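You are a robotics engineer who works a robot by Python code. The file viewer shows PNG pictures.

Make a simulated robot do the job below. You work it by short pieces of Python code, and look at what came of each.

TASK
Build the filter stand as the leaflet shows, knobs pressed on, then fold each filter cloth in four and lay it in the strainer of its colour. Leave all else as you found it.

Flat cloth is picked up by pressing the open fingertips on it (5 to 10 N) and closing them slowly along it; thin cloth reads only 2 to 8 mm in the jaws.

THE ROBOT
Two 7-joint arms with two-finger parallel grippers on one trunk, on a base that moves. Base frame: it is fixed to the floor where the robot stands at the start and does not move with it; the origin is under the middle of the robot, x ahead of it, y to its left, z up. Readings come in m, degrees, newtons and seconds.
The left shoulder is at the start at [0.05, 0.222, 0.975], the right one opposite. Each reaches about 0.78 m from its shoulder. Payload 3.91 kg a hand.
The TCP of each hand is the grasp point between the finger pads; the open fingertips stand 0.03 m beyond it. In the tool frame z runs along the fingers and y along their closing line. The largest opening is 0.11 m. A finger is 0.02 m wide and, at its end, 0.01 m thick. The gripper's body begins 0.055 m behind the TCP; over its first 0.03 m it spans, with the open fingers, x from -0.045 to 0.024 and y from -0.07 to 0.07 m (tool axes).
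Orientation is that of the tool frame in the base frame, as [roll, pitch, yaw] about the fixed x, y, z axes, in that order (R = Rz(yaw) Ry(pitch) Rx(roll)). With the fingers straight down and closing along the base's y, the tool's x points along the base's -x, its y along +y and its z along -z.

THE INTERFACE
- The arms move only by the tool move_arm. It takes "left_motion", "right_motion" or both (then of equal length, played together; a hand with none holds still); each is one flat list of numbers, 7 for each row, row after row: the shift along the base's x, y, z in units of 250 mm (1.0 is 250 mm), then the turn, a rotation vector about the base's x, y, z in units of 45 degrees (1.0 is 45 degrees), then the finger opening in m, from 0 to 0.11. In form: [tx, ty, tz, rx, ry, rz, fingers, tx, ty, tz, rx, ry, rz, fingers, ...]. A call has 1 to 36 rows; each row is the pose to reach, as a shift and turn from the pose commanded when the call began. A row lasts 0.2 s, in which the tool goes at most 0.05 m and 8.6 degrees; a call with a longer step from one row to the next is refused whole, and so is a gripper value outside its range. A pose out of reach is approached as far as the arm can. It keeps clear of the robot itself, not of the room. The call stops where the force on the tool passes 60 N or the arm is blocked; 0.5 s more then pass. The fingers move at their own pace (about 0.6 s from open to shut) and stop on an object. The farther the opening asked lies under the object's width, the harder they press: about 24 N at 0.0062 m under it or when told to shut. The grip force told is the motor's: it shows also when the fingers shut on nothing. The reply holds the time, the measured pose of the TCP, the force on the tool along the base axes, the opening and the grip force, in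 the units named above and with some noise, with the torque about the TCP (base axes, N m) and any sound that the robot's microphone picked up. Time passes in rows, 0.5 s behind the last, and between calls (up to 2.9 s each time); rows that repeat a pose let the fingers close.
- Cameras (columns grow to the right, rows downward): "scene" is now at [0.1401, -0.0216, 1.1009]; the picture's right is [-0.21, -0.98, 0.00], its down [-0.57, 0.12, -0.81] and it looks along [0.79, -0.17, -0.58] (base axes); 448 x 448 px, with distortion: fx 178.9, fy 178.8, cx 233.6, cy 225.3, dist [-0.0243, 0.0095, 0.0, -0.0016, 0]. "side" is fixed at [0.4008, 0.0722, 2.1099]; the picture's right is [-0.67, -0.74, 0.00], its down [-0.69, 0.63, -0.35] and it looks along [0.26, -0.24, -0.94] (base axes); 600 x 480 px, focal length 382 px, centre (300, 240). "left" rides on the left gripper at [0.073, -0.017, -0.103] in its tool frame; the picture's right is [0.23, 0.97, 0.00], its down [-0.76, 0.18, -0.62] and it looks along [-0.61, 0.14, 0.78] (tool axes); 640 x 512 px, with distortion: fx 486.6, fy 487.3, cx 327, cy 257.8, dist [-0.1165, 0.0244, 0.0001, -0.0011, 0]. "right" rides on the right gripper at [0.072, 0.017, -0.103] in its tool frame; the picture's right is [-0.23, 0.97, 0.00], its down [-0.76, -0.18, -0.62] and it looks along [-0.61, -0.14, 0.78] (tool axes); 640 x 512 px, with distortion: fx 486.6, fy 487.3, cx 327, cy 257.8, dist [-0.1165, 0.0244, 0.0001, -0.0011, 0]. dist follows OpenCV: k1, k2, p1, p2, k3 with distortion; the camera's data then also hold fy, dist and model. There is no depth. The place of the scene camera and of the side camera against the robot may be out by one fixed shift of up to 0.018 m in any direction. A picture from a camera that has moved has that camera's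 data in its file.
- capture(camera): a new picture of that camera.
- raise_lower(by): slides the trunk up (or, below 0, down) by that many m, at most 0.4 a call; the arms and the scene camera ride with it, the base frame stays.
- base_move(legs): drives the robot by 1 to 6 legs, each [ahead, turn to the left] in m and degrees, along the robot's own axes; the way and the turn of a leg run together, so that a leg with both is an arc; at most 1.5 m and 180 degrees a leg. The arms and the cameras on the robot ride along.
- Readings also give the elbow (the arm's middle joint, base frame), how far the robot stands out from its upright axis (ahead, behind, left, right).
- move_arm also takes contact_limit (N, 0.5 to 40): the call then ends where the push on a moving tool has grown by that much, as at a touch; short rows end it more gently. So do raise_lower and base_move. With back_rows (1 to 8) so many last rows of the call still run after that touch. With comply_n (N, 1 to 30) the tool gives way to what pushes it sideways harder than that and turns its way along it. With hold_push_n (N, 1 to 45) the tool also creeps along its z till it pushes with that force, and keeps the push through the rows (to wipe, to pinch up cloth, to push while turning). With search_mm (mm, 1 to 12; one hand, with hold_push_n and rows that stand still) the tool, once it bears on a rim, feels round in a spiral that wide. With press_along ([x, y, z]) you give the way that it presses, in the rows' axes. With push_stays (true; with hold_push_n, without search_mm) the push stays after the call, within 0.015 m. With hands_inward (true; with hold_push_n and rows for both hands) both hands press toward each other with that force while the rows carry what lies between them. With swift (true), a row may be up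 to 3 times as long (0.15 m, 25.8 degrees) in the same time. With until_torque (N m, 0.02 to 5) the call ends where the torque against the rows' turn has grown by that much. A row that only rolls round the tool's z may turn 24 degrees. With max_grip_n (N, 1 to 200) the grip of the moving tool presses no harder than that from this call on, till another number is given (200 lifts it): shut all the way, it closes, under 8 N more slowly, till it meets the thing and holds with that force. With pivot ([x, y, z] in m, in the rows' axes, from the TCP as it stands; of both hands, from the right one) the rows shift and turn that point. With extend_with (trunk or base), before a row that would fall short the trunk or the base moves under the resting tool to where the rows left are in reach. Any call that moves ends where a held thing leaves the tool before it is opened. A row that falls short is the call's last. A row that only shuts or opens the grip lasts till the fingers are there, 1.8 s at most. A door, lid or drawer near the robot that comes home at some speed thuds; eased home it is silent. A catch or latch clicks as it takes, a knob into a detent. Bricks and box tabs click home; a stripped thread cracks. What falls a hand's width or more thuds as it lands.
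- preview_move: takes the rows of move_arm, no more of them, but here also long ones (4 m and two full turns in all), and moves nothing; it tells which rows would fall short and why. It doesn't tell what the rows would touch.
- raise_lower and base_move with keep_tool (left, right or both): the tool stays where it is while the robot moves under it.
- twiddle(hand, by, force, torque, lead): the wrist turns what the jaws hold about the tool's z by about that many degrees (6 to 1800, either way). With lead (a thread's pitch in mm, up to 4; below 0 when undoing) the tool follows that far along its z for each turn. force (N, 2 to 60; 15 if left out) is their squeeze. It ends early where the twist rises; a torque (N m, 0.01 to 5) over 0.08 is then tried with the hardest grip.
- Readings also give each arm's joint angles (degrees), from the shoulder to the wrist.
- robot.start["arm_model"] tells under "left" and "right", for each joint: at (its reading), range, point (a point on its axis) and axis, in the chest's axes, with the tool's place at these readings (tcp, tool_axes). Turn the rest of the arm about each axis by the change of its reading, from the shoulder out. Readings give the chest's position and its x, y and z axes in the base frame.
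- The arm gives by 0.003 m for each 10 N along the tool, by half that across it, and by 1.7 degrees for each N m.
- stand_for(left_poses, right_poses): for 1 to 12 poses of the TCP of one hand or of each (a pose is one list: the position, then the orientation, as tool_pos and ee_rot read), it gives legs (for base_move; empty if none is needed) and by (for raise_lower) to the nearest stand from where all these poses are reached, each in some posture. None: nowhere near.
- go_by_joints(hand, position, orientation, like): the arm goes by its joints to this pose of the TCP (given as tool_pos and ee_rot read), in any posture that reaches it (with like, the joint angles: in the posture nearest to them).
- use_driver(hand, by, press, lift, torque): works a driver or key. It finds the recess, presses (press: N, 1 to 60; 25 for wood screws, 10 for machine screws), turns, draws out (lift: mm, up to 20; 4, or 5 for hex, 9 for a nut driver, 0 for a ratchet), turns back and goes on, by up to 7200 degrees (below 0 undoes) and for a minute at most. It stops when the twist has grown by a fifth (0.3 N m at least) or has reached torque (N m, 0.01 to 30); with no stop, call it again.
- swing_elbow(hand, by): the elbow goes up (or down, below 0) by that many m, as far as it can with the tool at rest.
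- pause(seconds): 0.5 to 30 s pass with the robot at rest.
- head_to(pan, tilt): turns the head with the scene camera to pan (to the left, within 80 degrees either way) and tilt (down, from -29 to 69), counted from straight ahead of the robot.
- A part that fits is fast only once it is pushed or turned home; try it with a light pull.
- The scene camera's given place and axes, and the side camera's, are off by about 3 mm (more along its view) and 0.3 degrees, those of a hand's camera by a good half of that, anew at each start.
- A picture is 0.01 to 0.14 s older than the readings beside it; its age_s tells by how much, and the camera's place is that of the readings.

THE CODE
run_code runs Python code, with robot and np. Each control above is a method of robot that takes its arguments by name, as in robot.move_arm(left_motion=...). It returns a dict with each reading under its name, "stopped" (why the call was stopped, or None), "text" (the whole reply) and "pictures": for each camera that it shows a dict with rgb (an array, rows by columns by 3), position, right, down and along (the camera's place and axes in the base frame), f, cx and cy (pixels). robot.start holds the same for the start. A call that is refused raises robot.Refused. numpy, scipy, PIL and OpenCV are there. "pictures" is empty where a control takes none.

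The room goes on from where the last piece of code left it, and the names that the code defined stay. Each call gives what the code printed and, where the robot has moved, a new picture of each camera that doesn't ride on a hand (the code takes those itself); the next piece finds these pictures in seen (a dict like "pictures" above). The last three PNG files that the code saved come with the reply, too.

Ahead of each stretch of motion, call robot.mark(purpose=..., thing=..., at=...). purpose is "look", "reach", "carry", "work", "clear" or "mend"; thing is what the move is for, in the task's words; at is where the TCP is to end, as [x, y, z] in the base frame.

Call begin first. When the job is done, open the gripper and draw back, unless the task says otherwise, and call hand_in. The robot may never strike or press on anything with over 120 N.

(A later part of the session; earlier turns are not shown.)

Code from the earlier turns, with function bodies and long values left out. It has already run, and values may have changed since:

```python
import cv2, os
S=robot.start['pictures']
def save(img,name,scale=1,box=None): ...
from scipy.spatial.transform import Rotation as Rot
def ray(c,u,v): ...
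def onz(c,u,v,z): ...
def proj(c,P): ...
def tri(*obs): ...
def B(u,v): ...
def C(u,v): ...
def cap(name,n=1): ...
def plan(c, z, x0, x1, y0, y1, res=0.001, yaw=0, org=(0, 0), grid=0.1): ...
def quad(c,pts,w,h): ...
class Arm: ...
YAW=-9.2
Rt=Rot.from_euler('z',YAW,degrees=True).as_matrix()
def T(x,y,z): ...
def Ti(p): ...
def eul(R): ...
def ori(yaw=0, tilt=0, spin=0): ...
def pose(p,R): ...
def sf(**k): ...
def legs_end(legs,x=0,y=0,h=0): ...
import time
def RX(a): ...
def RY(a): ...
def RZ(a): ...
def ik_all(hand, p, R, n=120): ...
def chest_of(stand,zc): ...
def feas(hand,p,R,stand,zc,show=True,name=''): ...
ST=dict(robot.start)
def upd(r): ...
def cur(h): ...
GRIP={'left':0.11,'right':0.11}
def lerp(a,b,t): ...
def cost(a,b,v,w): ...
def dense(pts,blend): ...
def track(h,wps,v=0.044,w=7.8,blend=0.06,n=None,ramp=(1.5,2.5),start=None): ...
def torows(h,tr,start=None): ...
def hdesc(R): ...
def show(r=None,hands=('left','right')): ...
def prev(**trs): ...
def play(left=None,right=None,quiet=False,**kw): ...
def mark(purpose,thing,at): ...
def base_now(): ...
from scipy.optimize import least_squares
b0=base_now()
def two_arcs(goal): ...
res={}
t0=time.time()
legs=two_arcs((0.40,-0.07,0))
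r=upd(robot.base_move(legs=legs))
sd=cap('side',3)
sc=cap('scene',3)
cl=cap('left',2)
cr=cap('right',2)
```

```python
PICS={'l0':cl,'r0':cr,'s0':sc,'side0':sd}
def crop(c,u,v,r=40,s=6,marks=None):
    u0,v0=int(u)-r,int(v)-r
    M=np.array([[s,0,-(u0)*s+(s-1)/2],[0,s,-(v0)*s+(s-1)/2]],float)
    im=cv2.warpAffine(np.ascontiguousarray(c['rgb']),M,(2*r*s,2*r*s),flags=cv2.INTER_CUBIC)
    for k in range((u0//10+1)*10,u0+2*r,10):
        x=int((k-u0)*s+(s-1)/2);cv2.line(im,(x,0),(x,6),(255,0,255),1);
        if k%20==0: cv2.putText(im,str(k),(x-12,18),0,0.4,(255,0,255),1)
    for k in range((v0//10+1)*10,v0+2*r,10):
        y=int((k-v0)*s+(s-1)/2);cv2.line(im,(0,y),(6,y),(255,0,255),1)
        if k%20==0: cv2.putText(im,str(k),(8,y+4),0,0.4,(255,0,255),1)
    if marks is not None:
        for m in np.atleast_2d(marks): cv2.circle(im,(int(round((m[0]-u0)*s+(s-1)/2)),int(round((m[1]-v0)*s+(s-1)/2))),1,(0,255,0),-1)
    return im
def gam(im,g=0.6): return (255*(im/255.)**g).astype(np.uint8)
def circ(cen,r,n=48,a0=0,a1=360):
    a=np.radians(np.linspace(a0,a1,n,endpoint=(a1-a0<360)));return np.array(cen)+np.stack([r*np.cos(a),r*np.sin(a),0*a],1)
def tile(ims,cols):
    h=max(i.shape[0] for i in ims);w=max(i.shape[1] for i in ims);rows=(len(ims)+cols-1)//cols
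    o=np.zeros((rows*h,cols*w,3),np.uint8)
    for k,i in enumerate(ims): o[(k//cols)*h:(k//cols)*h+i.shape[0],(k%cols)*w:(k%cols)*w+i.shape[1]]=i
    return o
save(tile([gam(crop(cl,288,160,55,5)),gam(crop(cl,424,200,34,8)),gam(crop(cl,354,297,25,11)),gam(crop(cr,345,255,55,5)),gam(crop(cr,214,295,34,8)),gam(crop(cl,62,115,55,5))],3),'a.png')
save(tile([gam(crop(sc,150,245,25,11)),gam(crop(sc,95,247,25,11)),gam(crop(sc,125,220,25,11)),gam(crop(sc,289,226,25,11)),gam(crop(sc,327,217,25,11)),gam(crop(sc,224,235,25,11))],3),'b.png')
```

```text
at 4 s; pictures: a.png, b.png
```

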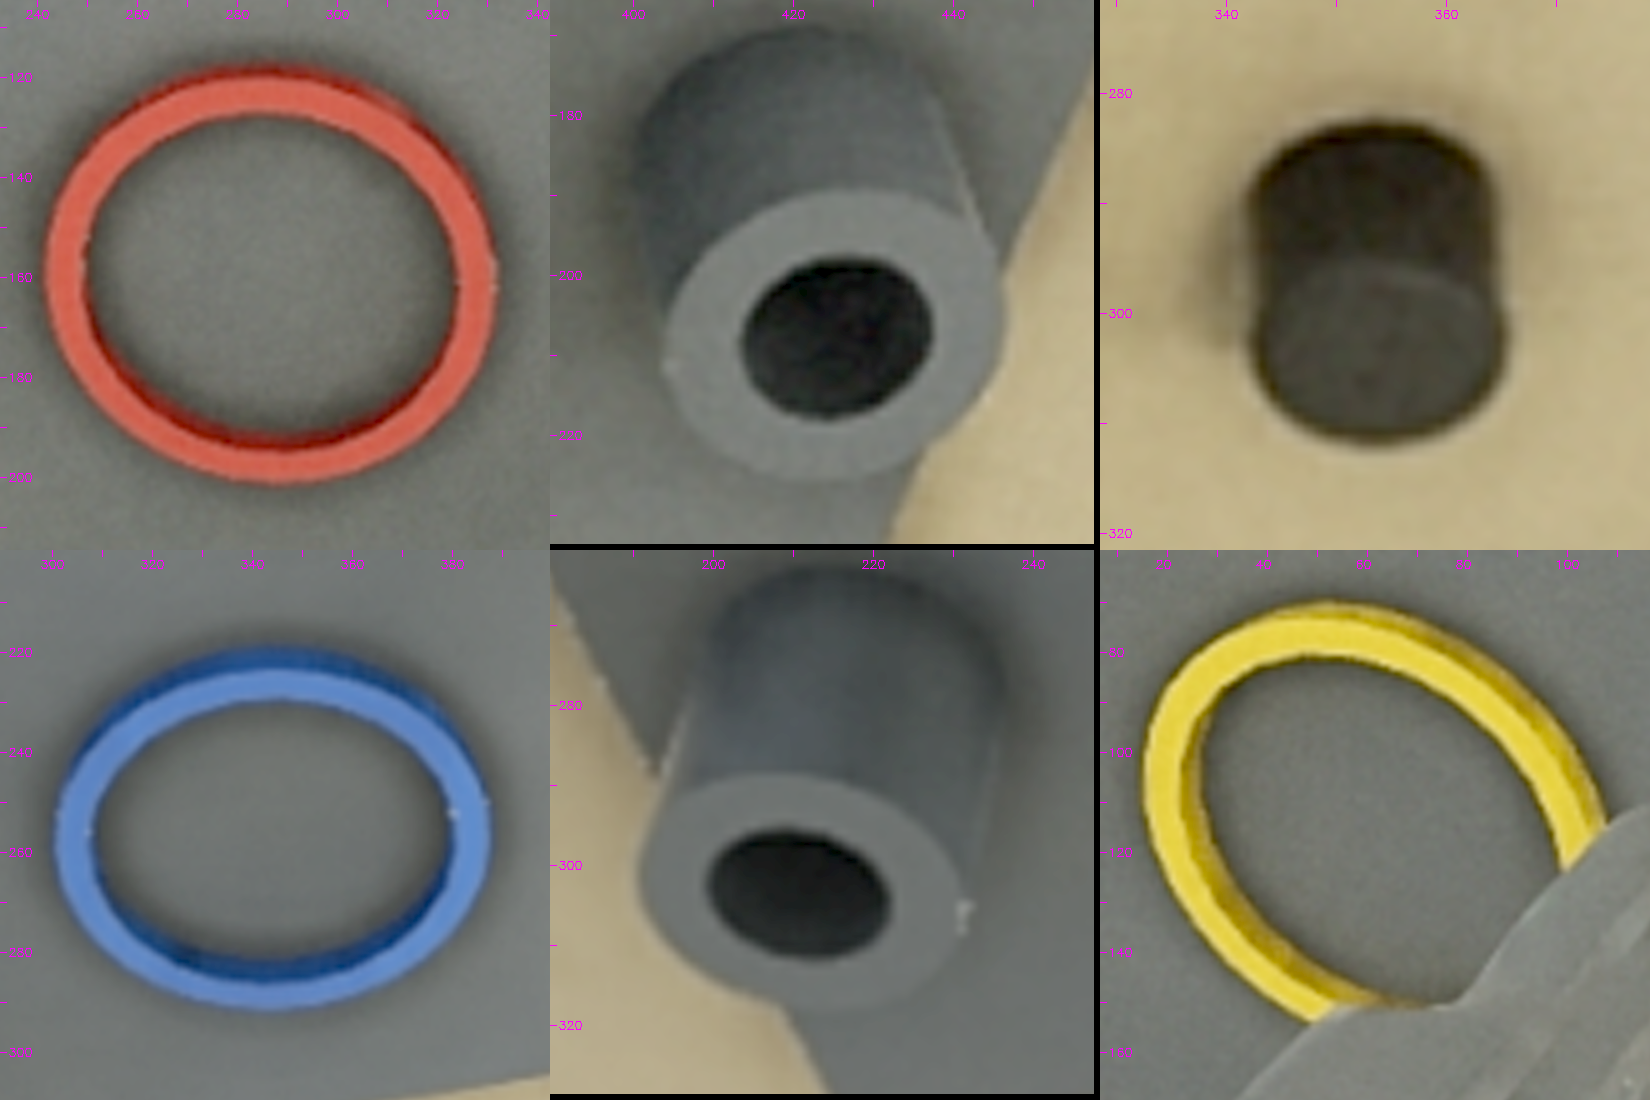

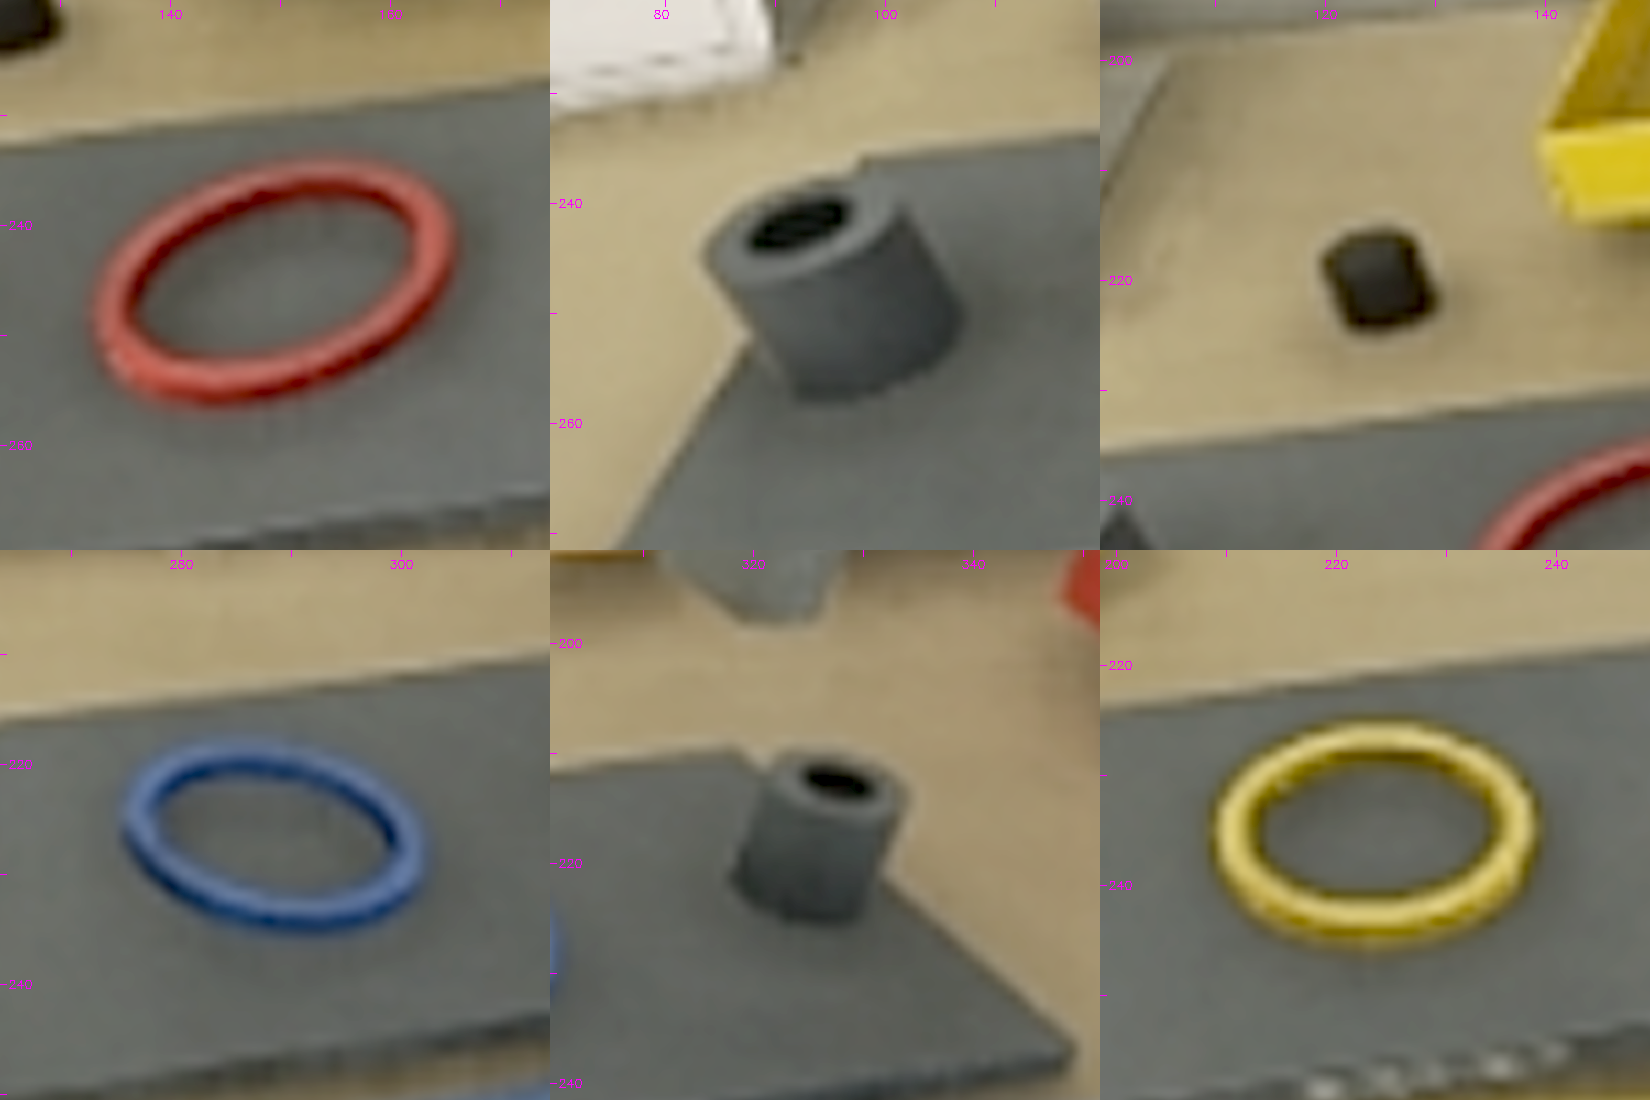

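```python
from scipy.ndimage import map_coordinates,gaussian_filter1d
def samp(img,uv): return map_coordinates(img,[uv[...,1],uv[...,0]],order=1,mode='nearest')
def fitcirc(c,cen,r,pol=1,ch=None,win=0.003,a0=0,a1=360,fixr=False,it=3,n=72):
    img=c['rgb'].astype(float);img=img.mean(2) if ch is None else img@np.array(ch,float)
    cen=np.array(cen,float);a=np.radians(np.linspace(a0,a1,n,endpoint=(a1-a0<360)));D=np.stack([np.cos(a),np.sin(a),0*a],1)
    for k in range(it):
        t=np.linspace(-win,win,61);P=cen+(r+t)[None,:,None]*D[:,None,:]
        uv=proj(c,P.reshape(-1,3)).reshape(len(a),len(t),2);pr=samp(img,uv)
        g=gaussian_filter1d(pr,3,axis=1,order=1);g=np.abs(g) if pol==0 else pol*g
        i=g.argmax(1);wt=g.max(1);wt=np.clip(wt/np.median(wt),0,1)*((i>1)&(i<59));E=P[np.arange(len(a)),i][:,:2]
        f=lambda x:(np.linalg.norm(E-x[:2],axis=1)-(r if fixr else x[2]))*wt
        s=least_squares(f,[cen[0],cen[1],r],loss='cauchy',f_scale=0.0003)
        cen[:2]=s.x[:2];r=r if fixr else s.x[2];win=max(win*0.7,0.001)
    return cen,r,np.median(np.abs(s.fun))
def ctri(fits):
    return tri(*[(c,*proj(c,p)) for c,p in fits])
zr=0.791;zs=0.82
F={}
for n,c,uv,z,r,pol,ch in [('red',cl,(287.5,161),zr,0.0325,1,(1,0,0)),('red',sc,(149.7,244.3),zr,0.0325,1,(1,0,0)),('blue',cr,(344,257),zr,0.0325,1,(0,0,1)),('blue',sc,(288.5,226),zr,0.0325,1,(0,0,1)),
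   ('yel',cl,(62,117),zr,0.0325,1,(1,0,0)),('yel',sc,(223.7,234.3),zr,0.0325,1,(1,0,0)),('yel',cr,(557,225),zr,0.0325,1,(1,0,0)),('sL',cl,(425.5,208),zs,0.009,1,None),('sR',cr,(210.7,303.5),zs,0.009,1,None)]:
    p,rr,e=fitcirc(c,onz(c,*uv,z),r,pol,ch);F.setdefault(n,[]).append((c,p));print(n,Ti(p),round(rr,4),round(e,5))
for n in ('red','blue','yel'): p,e=ctri(F[n]);print(n,Ti(p),e)
p,e=ctri([F['yel'][0],F['yel'][2]]);print('yel LR',Ti(p),e)
for n,o in [('sL',[(cl,425.5,208),(sc,92.3,242)]),('sR',[(cr,210.7,303.5),(sc,327.7,212.6)]),('knob top',[(cl,354,303.3),(sc,124.3,217.8)])]:
    p,e=tri(*o);print(n,Ti(p),e)
for n,o in [('red FL',[(cl,561,116.5),(sc,29.8,296)]),('red FR',[(cl,274,49.5),(sc,158.5,274)]),('yel FL',[(cl,217.5,42),(sc,179.8,269)]),('yel FR',[(cr,391,139),(sc,282.7,257.3)]),('blu FL',[(cr,356.5,155),(sc,293,253.5)]),('blu FR',[(cr,83,214),(sc,371.5,239.7)])]:
    p,e=tri(*o);print(n,Ti(p),e)
```

```text
red [0.9207 0.0337 0.791 ] 0.033 0.00011
red [0.9317 0.048  0.791 ] 0.033 0.00044
blue [ 0.9181 -0.3474  0.791 ] 0.0327 0.00012
blue [ 0.9309 -0.3427  0.791 ] 0.0325 0.00053
yel [ 0.9206 -0.1614  0.791 ] 0.0329 7e-05
yel [ 0.9309 -0.147   0.791 ] 0.0325 0.00037
yel [ 0.9271 -0.1586  0.791 ] 0.0342 0.00036
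sL [0.9208 0.1569 0.82  ] 0.0105 0.00011
sR [ 0.9175 -0.4697  0.82  ] 0.0103 0.00013
red [0.9073 0.0358 0.8126] [0.0033 0.0033]
blue [ 0.9263 -0.3453  0.7886] [0.0058 0.0058]
yel [ 0.9218 -0.1551  0.796 ] [0.0054 0.0093 0.0056]
yel LR [ 0.9207 -0.1603  0.7955] [0.0023 0.0023]
sL [0.9093 0.1526 0.8375] [0.0027 0.0027]
sR [ 0.9251 -0.4683  0.8188] [0.0062 0.0062]
knob top [1.0532 0.1319 0.808 ] [0.0027 0.0027]
red FL [0.8239 0.2518 0.7883] [0.001 0.001]
red FR [0.8257 0.01   0.7925] [0.0035 0.0035]
yel FL [ 0.83   -0.0336  0.7921] [0.0024 0.0024]
yel FR [ 0.8288 -0.285   0.7676] [0.0048 0.0048]
blu FL [ 0.8345 -0.3155  0.77  ] [0.004 0.004]
blu FR [ 0.834  -0.5665  0.7709] [0.007 0.007]
at 4 s; pictures: none, as the robot has not moved
```

```python
CAL={k:np.zeros(6) for k in ('scene','side','left','right')}
def fixcam(c,kind,x=None):
    x=CAL[kind] if x is None else x
    c=c.get('raw',c)
    A=np.stack([c['right'],c['down'],c['along']],1).astype(float)
    U,_,Vt=np.linalg.svd(A);A=U@Vt
    A2=A@Rot.from_rotvec(x[3:]).as_matrix()
    d=dict(c);d['raw']=c;d['kind']=kind;d['position']=np.array(c['position'])+A@x[:3];d['right'],d['down'],d['along']=A2.T
    return d
PICS.update({'S_scene':S['scene'],'S_side':S['side'],'S_left':S['left'],'S_right':S['right']})
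KIND={'l0':'left','r0':'right','s0':'scene','side0':'side','S_scene':'scene','S_side':'side','S_left':'left','S_right':'right'}
OBS=[]
def ob(pt,pic,u,v,sig=0.7): OBS.append((pt,pic,float(u),float(v),sig))
def Bb(u,v): return 'S_scene',(u+.5)/4-.5+30,(v+.5)/4-.5+100
def Cc(u,v): return 'S_side',(u+.5)/3-.5,(v+.5)/3-.5+50
for n,b,c in [('red NL',(440,520),(701,909)),('red NR',(768,507),(883,786)),('red FL',(526,377),(595,726)),('red FR',(768,369),(773,617)),
 ('yel NL',(806,502),(904,768)),('yel NR',(1122,503),(1079,664)),('yel FL',(808,365),(802,592)),('yel FR',(1045,362),(973,502)),
 ('blu NL',(1175,497),(1107,643)),('blu NR',(1470,489),(1265,542)),('blu FL',(1073,364),(992,485)),('blu FR',(1290,359),(1144,393)),
 ('red',(741,318),(716,566)),('yel',(908,317),(847,490)),('blue',(1071,315),(971,416)),('sL',(631,294),(624,609)),
 ('post1 top',(330,202),(318,702)),('cupA top',(268,374),(532,907)),('cupB top',(125,300),(255,887)),
 ('ystr NL',(710,251),(628,488)),('ystr FL',(720,216),(561,378)),('ystr FR',(844,216),(682,318))]:
    ob(n,*Bb(*b),0.8);ob(n,*Cc(*c),0.6)
ob('sR',*Cc(1049,361))
for n,pic,u,v in [('red NL','S_left',323.5,248),('red NR','S_right',548,260),('yel NL','S_right',518,265),('yel NR','S_right',261,268),('blu NL','S_right',218,276),
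  ('sL','l0',425.5,208),('sL','s0',92.3,242),('sR','r0',210.7,303.5),('sR','s0',327.7,212.6),('knob1 top','l0',354,303.3),('knob1 top','s0',124.3,217.8),
  ('red FL','l0',561,116.5),('red FL','s0',29.8,296),('red FR','l0',274,49.5),('red FR','s0',158.5,274),('yel FL','l0',217.5,42),('yel FL','s0',179.8,269),('yel FR','r0',391,139),('yel FR','s0',282.7,257.3),
  ('blu FL','r0',356.5,155),('blu FL','s0',293,253.5),('blu FR','r0',83,214),('blu FR','s0',371.5,239.7),('yel NL','s0',160.5,432.5),('yel NR','s0',347,387.7),('blu NL','s0',370.7,373.7)]: ob(n,pic,u,v,1.0)
for n in ('red','blue','yel'):
    for c,p in F[n][:2]: ob(n,[k for k in PICS if PICS[k] is c][0],*proj(c,p),0.4)
PTS={}
def bundle(verbose=True):
    names=sorted({o[0] for o in OBS});kinds=list(CAL);pics=sorted({o[1] for o in OBS})
    P0=np.array([PTS[n] if n in PTS else tri(*[(PICS[o[1]],o[2],o[3]) for o in OBS if o[0]==n])[0] for n in names])
    sig={'scene':[.009]*3+[.005]*3,'side':[.009]*3+[.005]*3,'left':[.0017]*3+[.003]*3,'right':[.0017]*3+[.003]*3}
    idx={p:[i for i,o in enumerate(OBS) if o[1]==p] for p in pics};ni={n:i for i,n in enumerate(names)}
    def f(x):
        cal={k:x[6*i:6*i+6] for i,k in enumerate(kinds)};zt=x[24];per=x[25:25+3*len(pics)].reshape(-1,3);P=x[25+3*len(pics):].reshape(-1,3);r=[]
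        for j,p in enumerate(pics):
            c=fixcam(PICS[p],KIND[p],cal[KIND[p]]);c['position']=c['position']+per[j];O=[OBS[i] for i in idx[p]]
            r.append(((np.atleast_2d(proj(c,P[[ni[o[0]] for o in O]]))-np.array([o[2:4] for o in O]))/np.array([o[4] for o in O])[:,None]).ravel())
        for k in kinds: r.append(cal[k]/np.array(sig[k]))
        r.append(per.ravel()/0.0005)
        r.append(np.array([(P[ni[n],2]-zt)/0.0005 for n in names if n[:4] in('red ','yel ','blu ')]))
        g=lambda n:P[ni[n]]
        r.append((g('red')+g('blue')-2*g('yel'))/0.0002);r.append((g('sL')+g('sR')-2*g('yel'))[:2]/0.0002);r.append([(g('red')[2]-g('blue')[2])/0.0002,(g('sL')[2]-g('sR')[2])/0.0002])
        return np.concatenate(r)
    x0=np.concatenate([CAL[k] for k in kinds]+[[0.774],np.zeros(3*len(pics)),P0.ravel()])
    s=least_squares(f,x0,loss='soft_l1',x_scale=0.002)
    for i,k in enumerate(kinds): CAL[k]=s.x[6*i:6*i+6];print(k,(CAL[k][:3]*1000).round(1),np.degrees(CAL[k][3:]).round(2))
    print('table',s.x[24],'rms',np.sqrt(np.mean(s.fun**2)))
    for n,p in zip(names,s.x[25+3*len(pics):].reshape(-1,3)):
        PTS[n]=p
        if verbose: print(n,Ti(p))
bundle()
```

```text
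scene [11.4  1.8 -3.3] [-0.03 -0.09 -0.01]
side [15.9 -0.7 -1.8] [0.08 0.22 0.09]
left [ 0.1 -0.9  0.9] [ 0.02 -0.03  0.06]
right [ 0.5  1.2 -0.6] [-0.14  0.07 -0.03]
table 0.7794653322857956 rms 0.45872323532030485
blu FL [ 0.8277 -0.3168  0.7795]
blu FR [ 0.8262 -0.5635  0.7795]
blu NL [ 0.5761 -0.3128  0.7795]
blu NR [ 0.5744 -0.5595  0.7795]
blue [ 0.9136 -0.3454  0.8006]
cupA top [0.6642 0.3906 0.8611]
cupB top [0.8426 0.6256 0.8612]
knob1 top [1.0621 0.132  0.7985]
post1 top [0.9639 0.4721 0.9207]
red [0.9144 0.0335 0.8006]
red FL [0.8263 0.2547 0.7795]
red FR [0.8301 0.0067 0.7794]
red NL [0.5754 0.2522 0.7794]
red NR [0.5797 0.0054 0.7794]
sL [0.9149 0.1531 0.8287]
sR [ 0.9131 -0.465   0.8287]
yel [ 0.914  -0.1559  0.8006]
yel FL [ 0.8342 -0.0377  0.7795]
yel FR [ 0.8207 -0.287   0.7795]
yel NL [ 0.5832 -0.0237  0.7795]
yel NR [ 0.5703 -0.269   0.7794]
ystr FL [1.2292 0.0725 0.8359]
ystr FR [ 1.2236 -0.1012  0.8343]
ystr NL [1.046  0.0749 0.8387]
at 4 s; pictures: none, as the robot has not moved
```

```python
def shot(kind,name,n=2):
    c=fixcam(cap(kind,n),kind);PICS[name]=c;KIND[name]=kind
    if kind in('left','right'): c['tool']=cur(kind);c['raw']['tool']=cur(kind)
    return c
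def hv(a): return np.array([np.cos(np.radians(a)),np.sin(np.radians(a)),0.])
cA=Ti(PTS['cupA top'])
pre=T(*(np.array([cA[0],cA[1],0.95])-0.045*hv(75)))
tr=track('left',[(T(0.69,0.26,1.02),ori(55)),(pre,ori(75))],blend=0.1)
r=prev(left=tr)
print(r.keys())
```

```text
PREVIEW {'left': 12} left hand would fall short: row 9, 10, 11, 12 (row 9: joint 1, 6 at its end (1 is at the shoulder); short by 0.019 m and 4.0 degrees; another posture of the arm reaches the last pose; with extend_with the robot looks for a place from which the rows are in reach)
dict_keys(['stopped', 'text', 'left hand would fall short', 'pictures'])
at 4 s; pictures: scene, side
```

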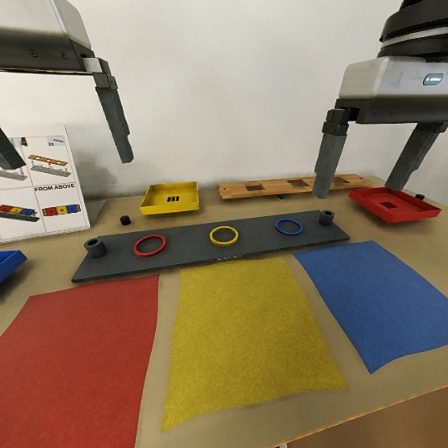

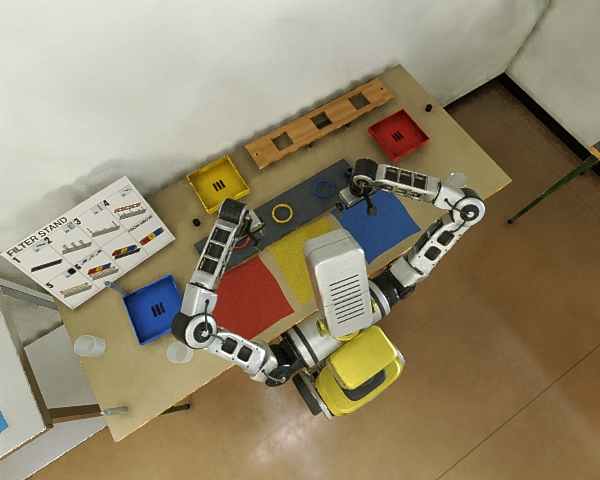

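```python
def pv(h,wps,dz=0,shift=(0,0,0),label=''):
    tr=[(np.array(w[0])-[0,0,dz]-T(*shift),w[1],GRIP[h]) for w in wps]
    try:
        r=robot.preview_move(**{h+'_motion':torows(h,tr)});print(label,h,r['text'])
    except Exception as e: print(label,h,'ERR',e)
cB=Ti(PTS['cupB top']);rg={k:Ti(PTS[k]) for k in ('red','yel','blue')}
def P(p,z,d=(0,0)): return T(p[0]+d[0],p[1]+d[1],z)
for dz in (0,0.08,0.12,0.16):
    seq=[(P(cA,0.95,-0.045*hv(75)),ori(75)),(P(cA,0.85),ori(75)),(P(cA,0.92),ori(80)),(P(rg['yel'],0.92),ori(160)),(P(rg['yel'],0.86),ori(160)),(P(rg['yel'],0.96),ori(160)),
      (P(cB,0.93,-0.04*hv(50)),ori(50,30,180)),(P(cB,0.845),ori(50,30,180)),(P(cB,0.96,-0.06*hv(50)),ori(50,30,180)),(P(rg['red'],0.95),ori(-5,30,180)),(P(rg['red'],0.86),ori(-5,30,180))]
    pv('left',seq,dz,label=dz)
    cC=[0.65,-0.77]
    seq=[(P(cC,0.95,-0.045*hv(-90)),ori(-90)),(P(cC,0.85),ori(-90)),(P(cC,0.92),ori(-90)),(P(rg['blue'],0.92),ori(-130)),(P(rg['blue'],0.86),ori(-130)),(P(rg['blue'],0.96),ori(-130))]
    pv('right',seq,dz,label=dz)
```

```text
0 left left hand would fall short: row 1, 2, 3, 4 (row 1: joint 1, 6 at its end (1 is at the shoulder); short by 0.073 m and 15.0 degrees; another posture of the arm reaches the last pose; with extend_with the robot looks for a place from which the rows are in reach)
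0 right every row is in reach
0.08 left every row is in reach
0.08 right every row is in reach
0.12 left every row is in reach
0.12 right every row is in reach
0.16 left every row is in reach
0.16 right every row is in reach
at 4 s; pictures: scene, side
```

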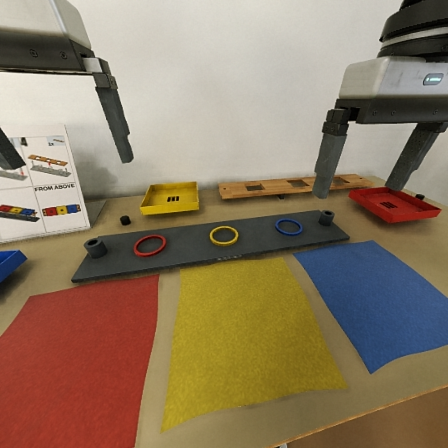

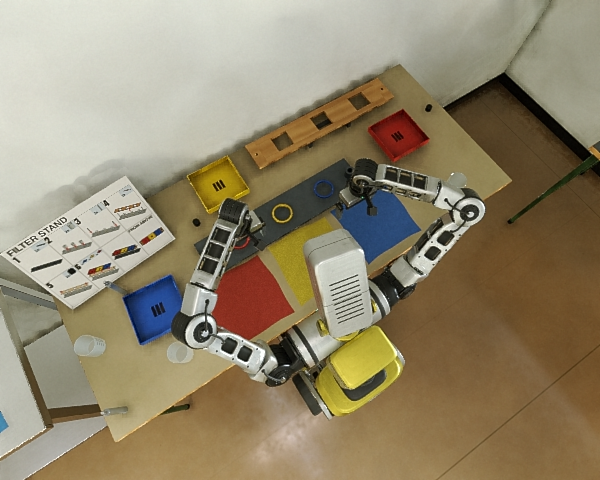

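```python
sd0=fixcam(S['side'],'side')
cC=Ti(onz(sd0,*Cc(1375,391)[1:],0.861));print('cupC',cC,Ti(onz(sd0,*Cc(1353,417)[1:],0.779)))
preL=P(cA,0.95,-0.045*hv(75));preR=P(cC,0.95,-0.045*hv(-85))
mark('reach','cups',preL)
r=upd(robot.raise_lower(by=0.1));show(r);print(ST['chest position'],ST['chest axes'],base_now())
l1=shot('left','l1');r1=shot('right','r1');s1=shot('scene','s1')
tR=track('right',[(T(0.68,-0.62,1.04),ori(-60)),(preR,ori(-85))],blend=0.12)
tL=track('left',[(T(0.69,0.26,1.06),ori(52)),(preL,ori(75))],blend=0.12,n=len(tR))
r=prev(left=tL,right=tR)
if 'fall short' not in r['text']:
    play(tL,tR)
    l2=shot('left','l2');r2=shot('right','r2')
    save(np.vstack([np.hstack([l1['rgb'],r1['rgb']]),np.hstack([l2['rgb'],r2['rgb']])]),'a.png',1.25)
```

```text
cupC [ 0.6429 -0.7628  0.861 ] [ 0.647  -0.7707  0.779 ]
t=5.3 left T [0.794  0.04   1.1686] z[-0.002  0.    -1.   ] y[-0.  1.  0.] F [-1.  -0.4  0.2] M [-0.02 -0.14 -0.08] w 0.11 gf 0.1 
     q [146.7, 24.6, -114.7, 85.8, -40.5, 98.2, -126.6] el [0.614 0.26  1.303]
t=5.3 right T [ 0.7242 -0.3171  1.1283] z[-0.007  0.    -1.   ] y[ 0.005  1.    -0.   ] F [ 0.8 -0.6  0.8] M [-0.22  0.05  0.05] w 0.11 gf 0.1 
     q [-9.6, 133.2, 40.2, 111.0, -40.9, 94.5, -137.2] el [ 0.506 -0.501  1.282]
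[0.3886, -0.134, 1.0748] [[0.9871, -0.1603, -0.0001], [0.1603, 0.9871, 0.0], [0.0001, 0.0, 1.0]] (np.float64(0.4054791902759745), np.float64(-0.06794553887592661), -0.20000000000000107)
PREVIEW {'left': 13, 'right': 13} every row is in reach
  > left joints allow a turn about the tool's z of: [90.0, -250.0]
  > right joints allow a turn about the tool's z of: [340.0, -50.0]
t=8.5 left T [0.6519 0.3473 0.9506] z[ 0.003 -0.001 -1.   ] y[-0.965  0.261 -0.003] F [-0.2 -0.8  0.6] M [ 0.18 -0.07 -0.07] w 0.11 gf 0.1 
     q [124.9, 107.3, -103.6, 129.9, -84.7, 111.4, -80.1] el [0.401 0.442 1.033]
t=8.5 right T [ 0.6389 -0.718   0.9511] z[-0.001 -0.004 -1.   ] y[ 0.996  0.092 -0.002] F [ 0.4 -0.   1.9] M [-0.2  -0.03  0.1 ] w 0.11 gf 0.1 
     q [36.8, 115.9, -52.0, 82.2, -68.1, 81.4, -123.2] el [ 0.396 -0.567  1.177]
at 8 s; pictures: scene, side, a.png
```

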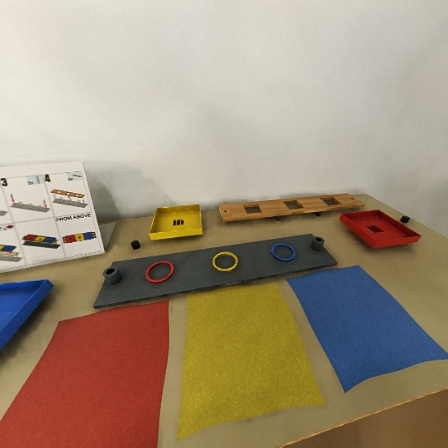

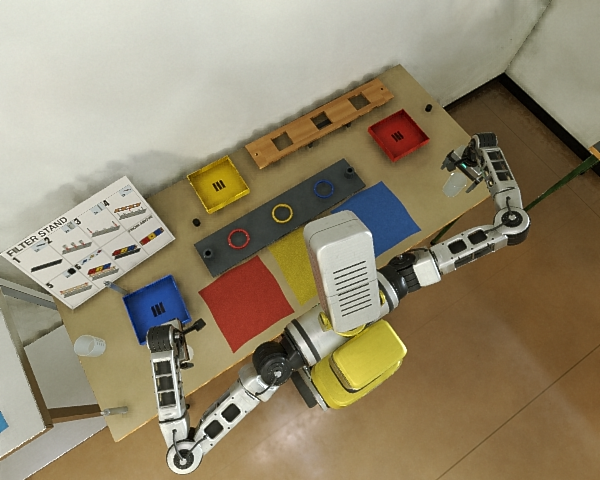

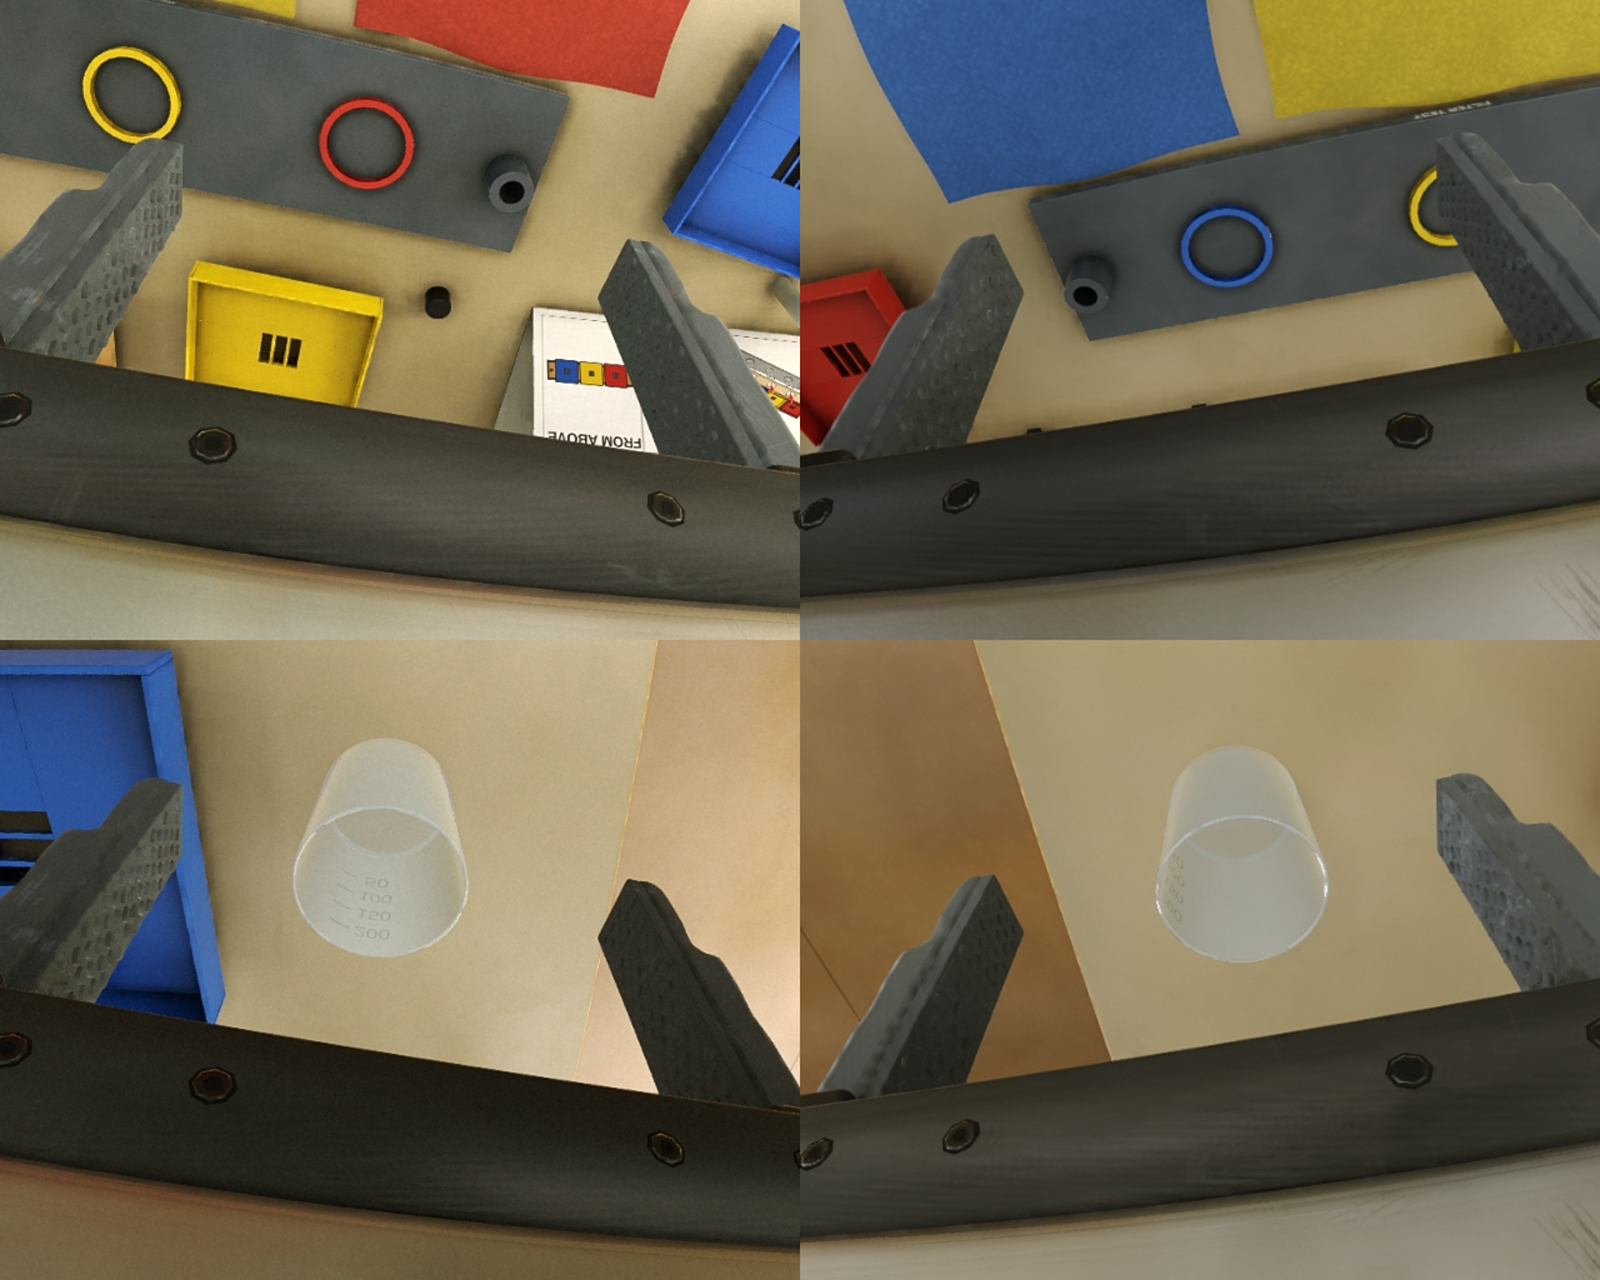

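```python
def ptsfit(c,uvs,z,r=None):
    E=np.array([onz(c,u,v,z) for u,v in uvs])[:,:2];m=E.mean(0)
    s=least_squares(lambda x:np.linalg.norm(E-x[:2],axis=1)-(x[2] if r is None else r),[m[0],m[1],0.03]);return np.array([s.x[0],s.x[1],z]),(s.x[2] if r is None else r),np.abs(s.fun).max()
# more views of the plate
for pic,items in (('l1',[('red',(1,0,0),0.032),('yel',(1,0,0),0.032),('sL',None,0.0103)]),('r1',[('blue',(0,0,1),0.032),('sR',None,0.0103)])):
    for n,ch,r0 in items:
        c=PICS[pic];p,rr,e=fitcirc(c,PTS[n],r0,1,ch);ob(n,pic,*proj(c,p),0.3);print(pic,n,Ti(p),rr,e)
s2=shot('scene','s2',3)
for n,ch,r0 in [('red',(1,0,0),0.032),('yel',(1,0,0),0.032),('blue',(0,0,1),0.032),('sL',None,0.0103),('sR',None,0.0103)]:
    p,rr,e=fitcirc(s2,PTS[n],r0,1,ch,win=0.004);ob(n,'s2',*proj(s2,p),0.4);print('s2',n,Ti(p),rr,e)
bundle(False);print({n:Ti(PTS[n]) for n in ('red','yel','blue','sL','sR')})
l2=fixcam(l2,'left');r2=fixcam(r2,'right')
f=lambda L,du,dv:[((u-du+.5)/1.25-.5,(v-dv+.5)/1.25-.5) for u,v in L]
ims=[]
for c,top,bot in ((l2,f([(293,882),(380,806),(468,885),(380,957),(320,822),(440,824)],0,640),f([(386,738),(345,755),(428,752),(386,858),(345,842),(425,846)],0,640)),
                  (r2,f([(1156,892),(1240,816),(1329,885),(1242,962),(1180,836),(1300,831)],800,640),f([(1234,745),(1192,762),(1275,759),(1234,862),(1195,850),(1275,846)],800,640))):
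    for z in (0.855,0.86,0.865):
        p,rr,e=ptsfit(c,top,z);p,rr,e=fitcirc(c,p,rr,-1,win=0.0015);print('top',Ti(p),rr,e)
    pb,rb,e=ptsfit(c,bot[:3],0.779,0.029);print('bot',Ti(pb),rb,e);print(ptsfit(c,bot,0.78)[1:],Ti(ptsfit(c,bot,0.78)[0]))
    ims.append(crop(c,*proj(c,p)-[0,25],110,3,np.vstack([proj(c,circ(p,rr)),proj(c,circ(pb,rb))])))
save(tile(ims,2),'a.png')
```

```text
l1 red [0.9147 0.0331 0.8006] 0.03210352251828312 0.00010506402987156769
l1 yel [ 0.9143 -0.1565  0.8006] 0.032049011720673086 0.0001354987558204561
l1 sL [0.915  0.153  0.8287] 0.01012631753002456 0.00010844516319579556
r1 blue [ 0.9136 -0.3457  0.8006] 0.03201387577213858 0.00011754163518659308
r1 sR [ 0.9133 -0.4655  0.8287] 0.010046463938175482 0.00010741626500782036
s2 red [0.9147 0.0343 0.8006] 0.03154409231986534 0.0005424920303871938
s2 yel [ 0.9141 -0.1545  0.8006] 0.03161628117474738 0.0004720768112988008
s2 blue [ 0.9139 -0.3446  0.8006] 0.03152581658334311 0.00047604306155571083
s2 sL [0.9141 0.1544 0.8287] 0.009480759187434969 0.0006296288761879767
s2 sR [ 0.9139 -0.4648  0.8287] 0.009089840774661722 0.0006421122189657776
scene [11.6  1.8 -3.1] [-0.03 -0.08 -0.01]
side [15.3 -0.7 -2.1] [0.09 0.25 0.08]
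left [ 0.2 -0.9  1. ] [0.02 0.   0.05]
right [ 0.5  1.3 -0.6] [-0.14  0.08 -0.03]
table 0.7794479951493932 rms 0.4454396445853525
{'red': array([0.9147, 0.0336, 0.8004]), 'yel': array([ 0.9143, -0.1559,  0.8004]), 'blue': array([ 0.9139, -0.3455,  0.8004]), 'sL': array([0.915 , 0.1536, 0.8284]), 'sR': array([ 0.9137, -0.4654,  0.8284])}
top [0.6637 0.3937 0.855 ] 0.033200995153373554 0.00012602913039706093
top [0.6633 0.3906 0.86  ] 0.03236100813740199 0.00012001664220122563
top [0.6629 0.3876 0.865 ] 0.03152071994390538 0.00010856721586344748
bot [0.6625 0.3905 0.779 ] 0.029 2.5611719896751622e-05
(np.float64(0.030275660740474886), np.float64(0.0005667230698186247)) [0.6631 0.3917 0.78  ]
top [ 0.6444 -0.7717  0.855 ] 0.03351835215370367 0.00010564409465727259
top [ 0.6445 -0.7685  0.86  ] 0.03267854192784243 0.00010328990517017439
top [ 0.6446 -0.7653  0.865 ] 0.031841533856680704 0.00010392634825967248
bot [ 0.6445 -0.768   0.779 ] 0.029 3.454713234756629e-05
(np.float64(0.030354271024597874), np.float64(0.00028457828371810864)) [ 0.6441 -0.7692  0.78  ]
at 8 s; pictures: a.png
```

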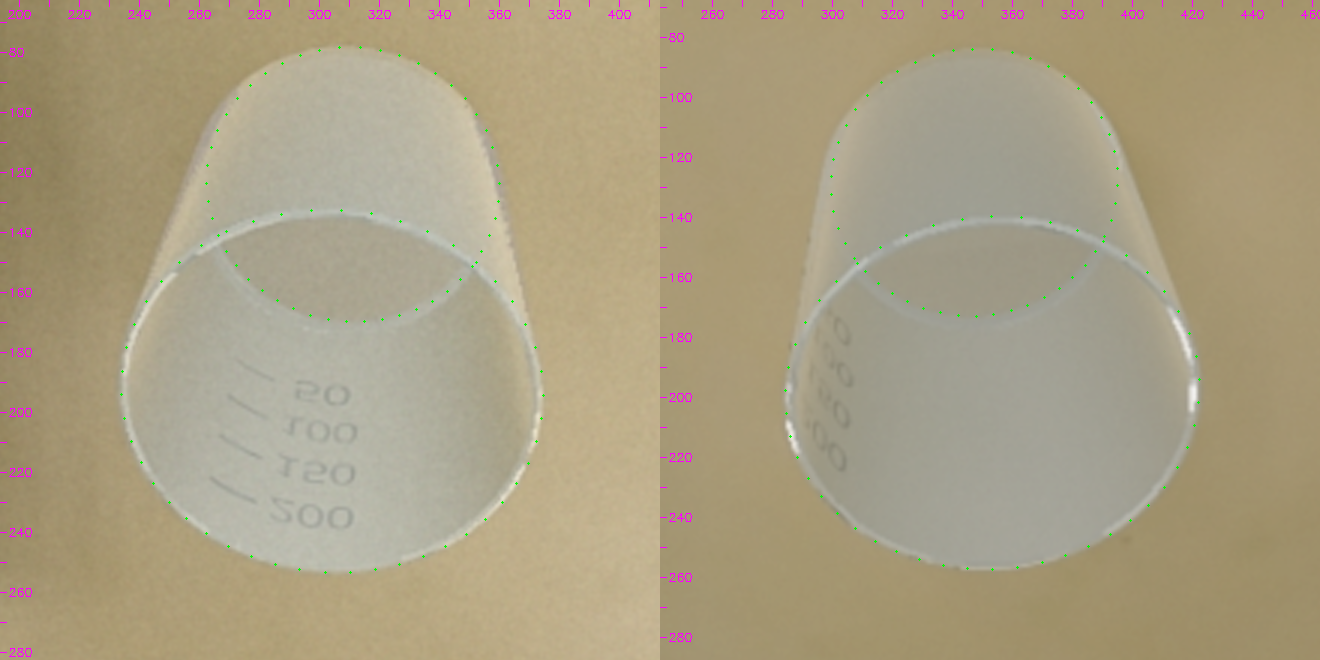

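```python
cA=np.array([0.663,0.3913]);cC=np.array([0.6443,-0.769])
gL=P(cA,0.850);gR=P(cC,0.850)
tL=track('left',[(P(cA,0.895,-0.008*hv(75)),ori(75),0.095),(gL,ori(75),0.09)],blend=0.04,n=5)
tR=track('right',[(P(cC,0.895,-0.008*hv(-85)),ori(-85),0.095),(gR,ori(-85),0.09)],blend=0.04,n=5)
tL+=[(gL,ori(75),0.09),(gL,ori(75),0.0)];tR+=[(gR,ori(-85),0.09),(gR,ori(-85),0.0)]
r=prev(left=tL,right=tR)
if 'fall short' not in r['text']:
    mark('reach','cups',gL)
    play(tL,tR,max_grip_n=12)
    l3=shot('left','l3');r3=shot('right','r3')
    save(np.hstack([l3['rgb'],r3['rgb']]),'a.png',1.25)
```

```text
PREVIEW {'left': 7, 'right': 7} every row is in reach
  > left joints allow a turn about the tool's z of: [80.0, -260.0]
  > right joints allow a turn about the tool's z of: [310.0, -40.0]
t=14.0 left T [0.663  0.391  0.8502] z[-0.004  0.005 -1.   ] y[-0.965  0.26   0.005] F [-0.3 -1.   0.7] M [ 0.11  0.02 -0.04] w 0.0 gf 13.9 
     q [110.5, 109.9, -113.0, 122.1, -97.9, 90.9, -91.6] el [0.379 0.438 1.04 ]
t=14.0 right T [ 0.6437 -0.7691  0.8499] z[-0.     0.003 -1.   ] y[0.996 0.084 0.   ] F [-0.  -0.6  2.3] M [0.08 0.03 0.05] w 0.0646 gf 11.3 
     q [34.2, 102.5, -60.2, 65.3, -68.9, 72.2, -132.4] el [ 0.436 -0.587  1.122]
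at 14 s; pictures: scene, side, a.png
```

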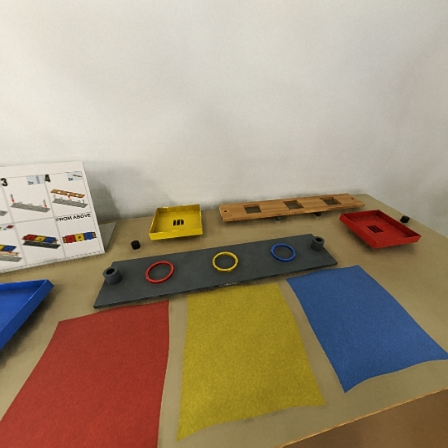

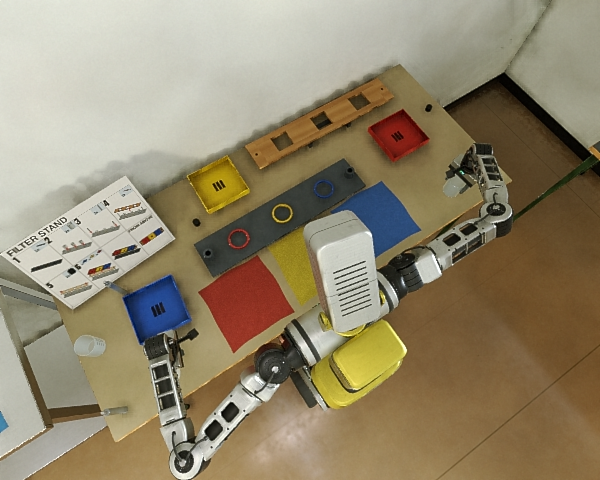

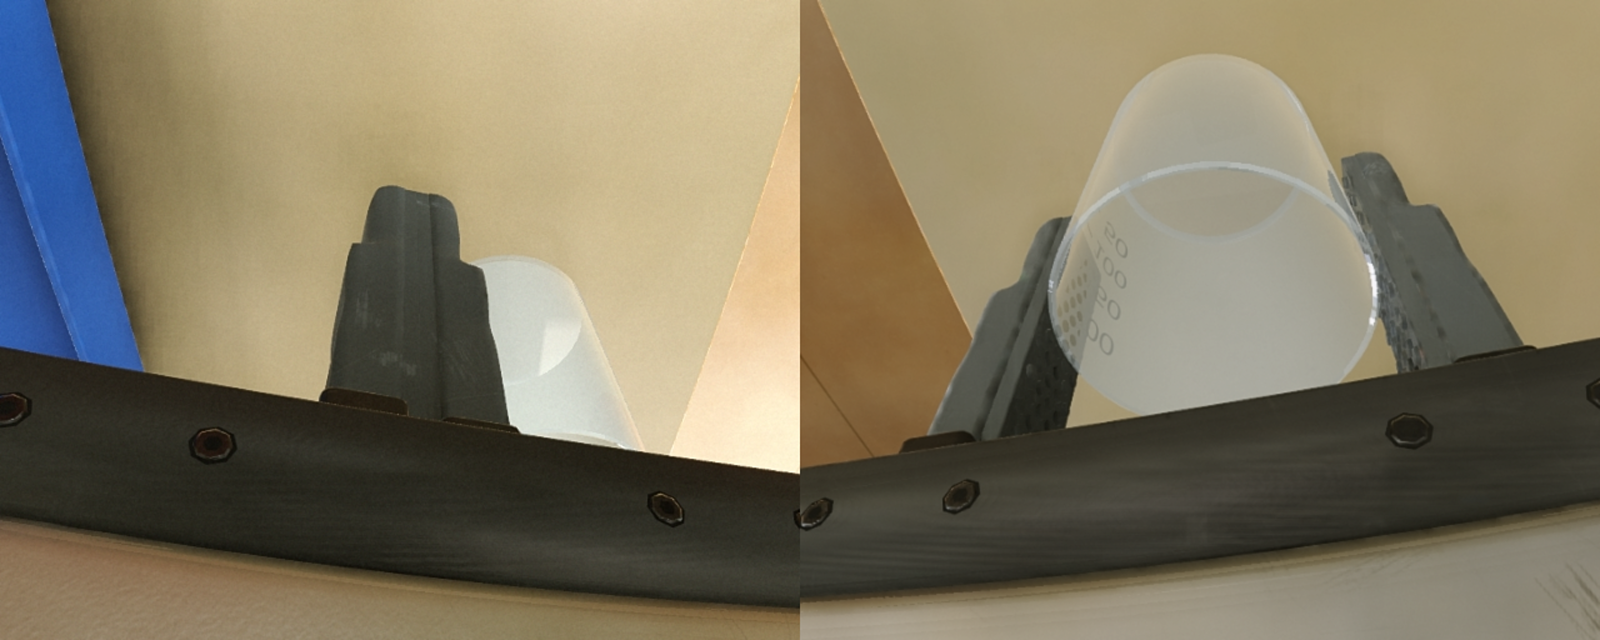

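```python
def toolpt(c,P):
    p,R=c['tool'];return p+np.atleast_2d(P)@R.T
def intool(c,P):
    p,R=c['tool'];return (np.array(P)-p)@R
def onplane(c,u,v,p0,n):
    o,d=ray(c,u,v);return o+d*((p0-o)@n)/(d@n)
def on_tool(c,u,v,axis,val):
    p,R=c['tool'];return intool(c,onplane(c,u,v,p+R[:,axis]*val,R[:,axis]))
ims=[]
for c in (l2,r2):
    M=proj(c,toolpt(c,[[x,y,z] for x in(-.01,0,.01) for y in (-.055,.055) for z in (0.03,0.02,0.01,0,-0.01,-0.02)]))
    for sg in (-1,1):
        u,v=proj(c,toolpt(c,[0,sg*.055,0.015]));ims.append(gam(crop(c,u,v,70,5,M),0.5))
save(tile(ims,2),'a.png')
p,rr,e=ptsfit(l3,f([(510,256),(480,262),(545,263),(568,280),(581,325),(560,365),(520,382)],0,0),0.78);print(Ti(p),rr,e,intool(l3,p))
p,rr,e=ptsfit(r3,f([(1048,295),(1215,161),(1380,275),(1090,202),(1330,192),(1100,392),(1345,378)],800,0),0.859);print(Ti(p),rr,e,intool(r3,p))
p,rr,e=fitcirc(r3,p,rr,-1,win=0.001);print(Ti(p),rr,e,intool(r3,p))
p,rr,e=ptsfit(r3,f([(1213,54),(1160,68),(1265,66),(1215,242),(1160,226),(1270,222)],800,0),0.78);print(Ti(p),rr,e,intool(r3,p))
save(gam(crop(r3,330,200,170,3),0.7),'b.png');save(gam(crop(l3,400,260,150,3),0.7),'c.png')
```

```text
[0.6303 0.4579 0.78  ] 0.03030866504899569 0.0010244800543615477 [-0.0558  0.0486  0.0707]
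[ 0.6449 -0.769   0.859 ] 0.03309619084161336 0.0004426784840321704 [ 0.      0.0012 -0.0091]
[ 0.6446 -0.7692  0.859 ] 0.032868723619629336 5.9237213010094876e-05 [-0.0001  0.0009 -0.0091]
[ 0.645  -0.7687  0.78  ] 0.030029080811997063 0.0005133301253525749 [-0.      0.0013  0.0699]
at 14 s; pictures: a.png, b.png, c.png
```

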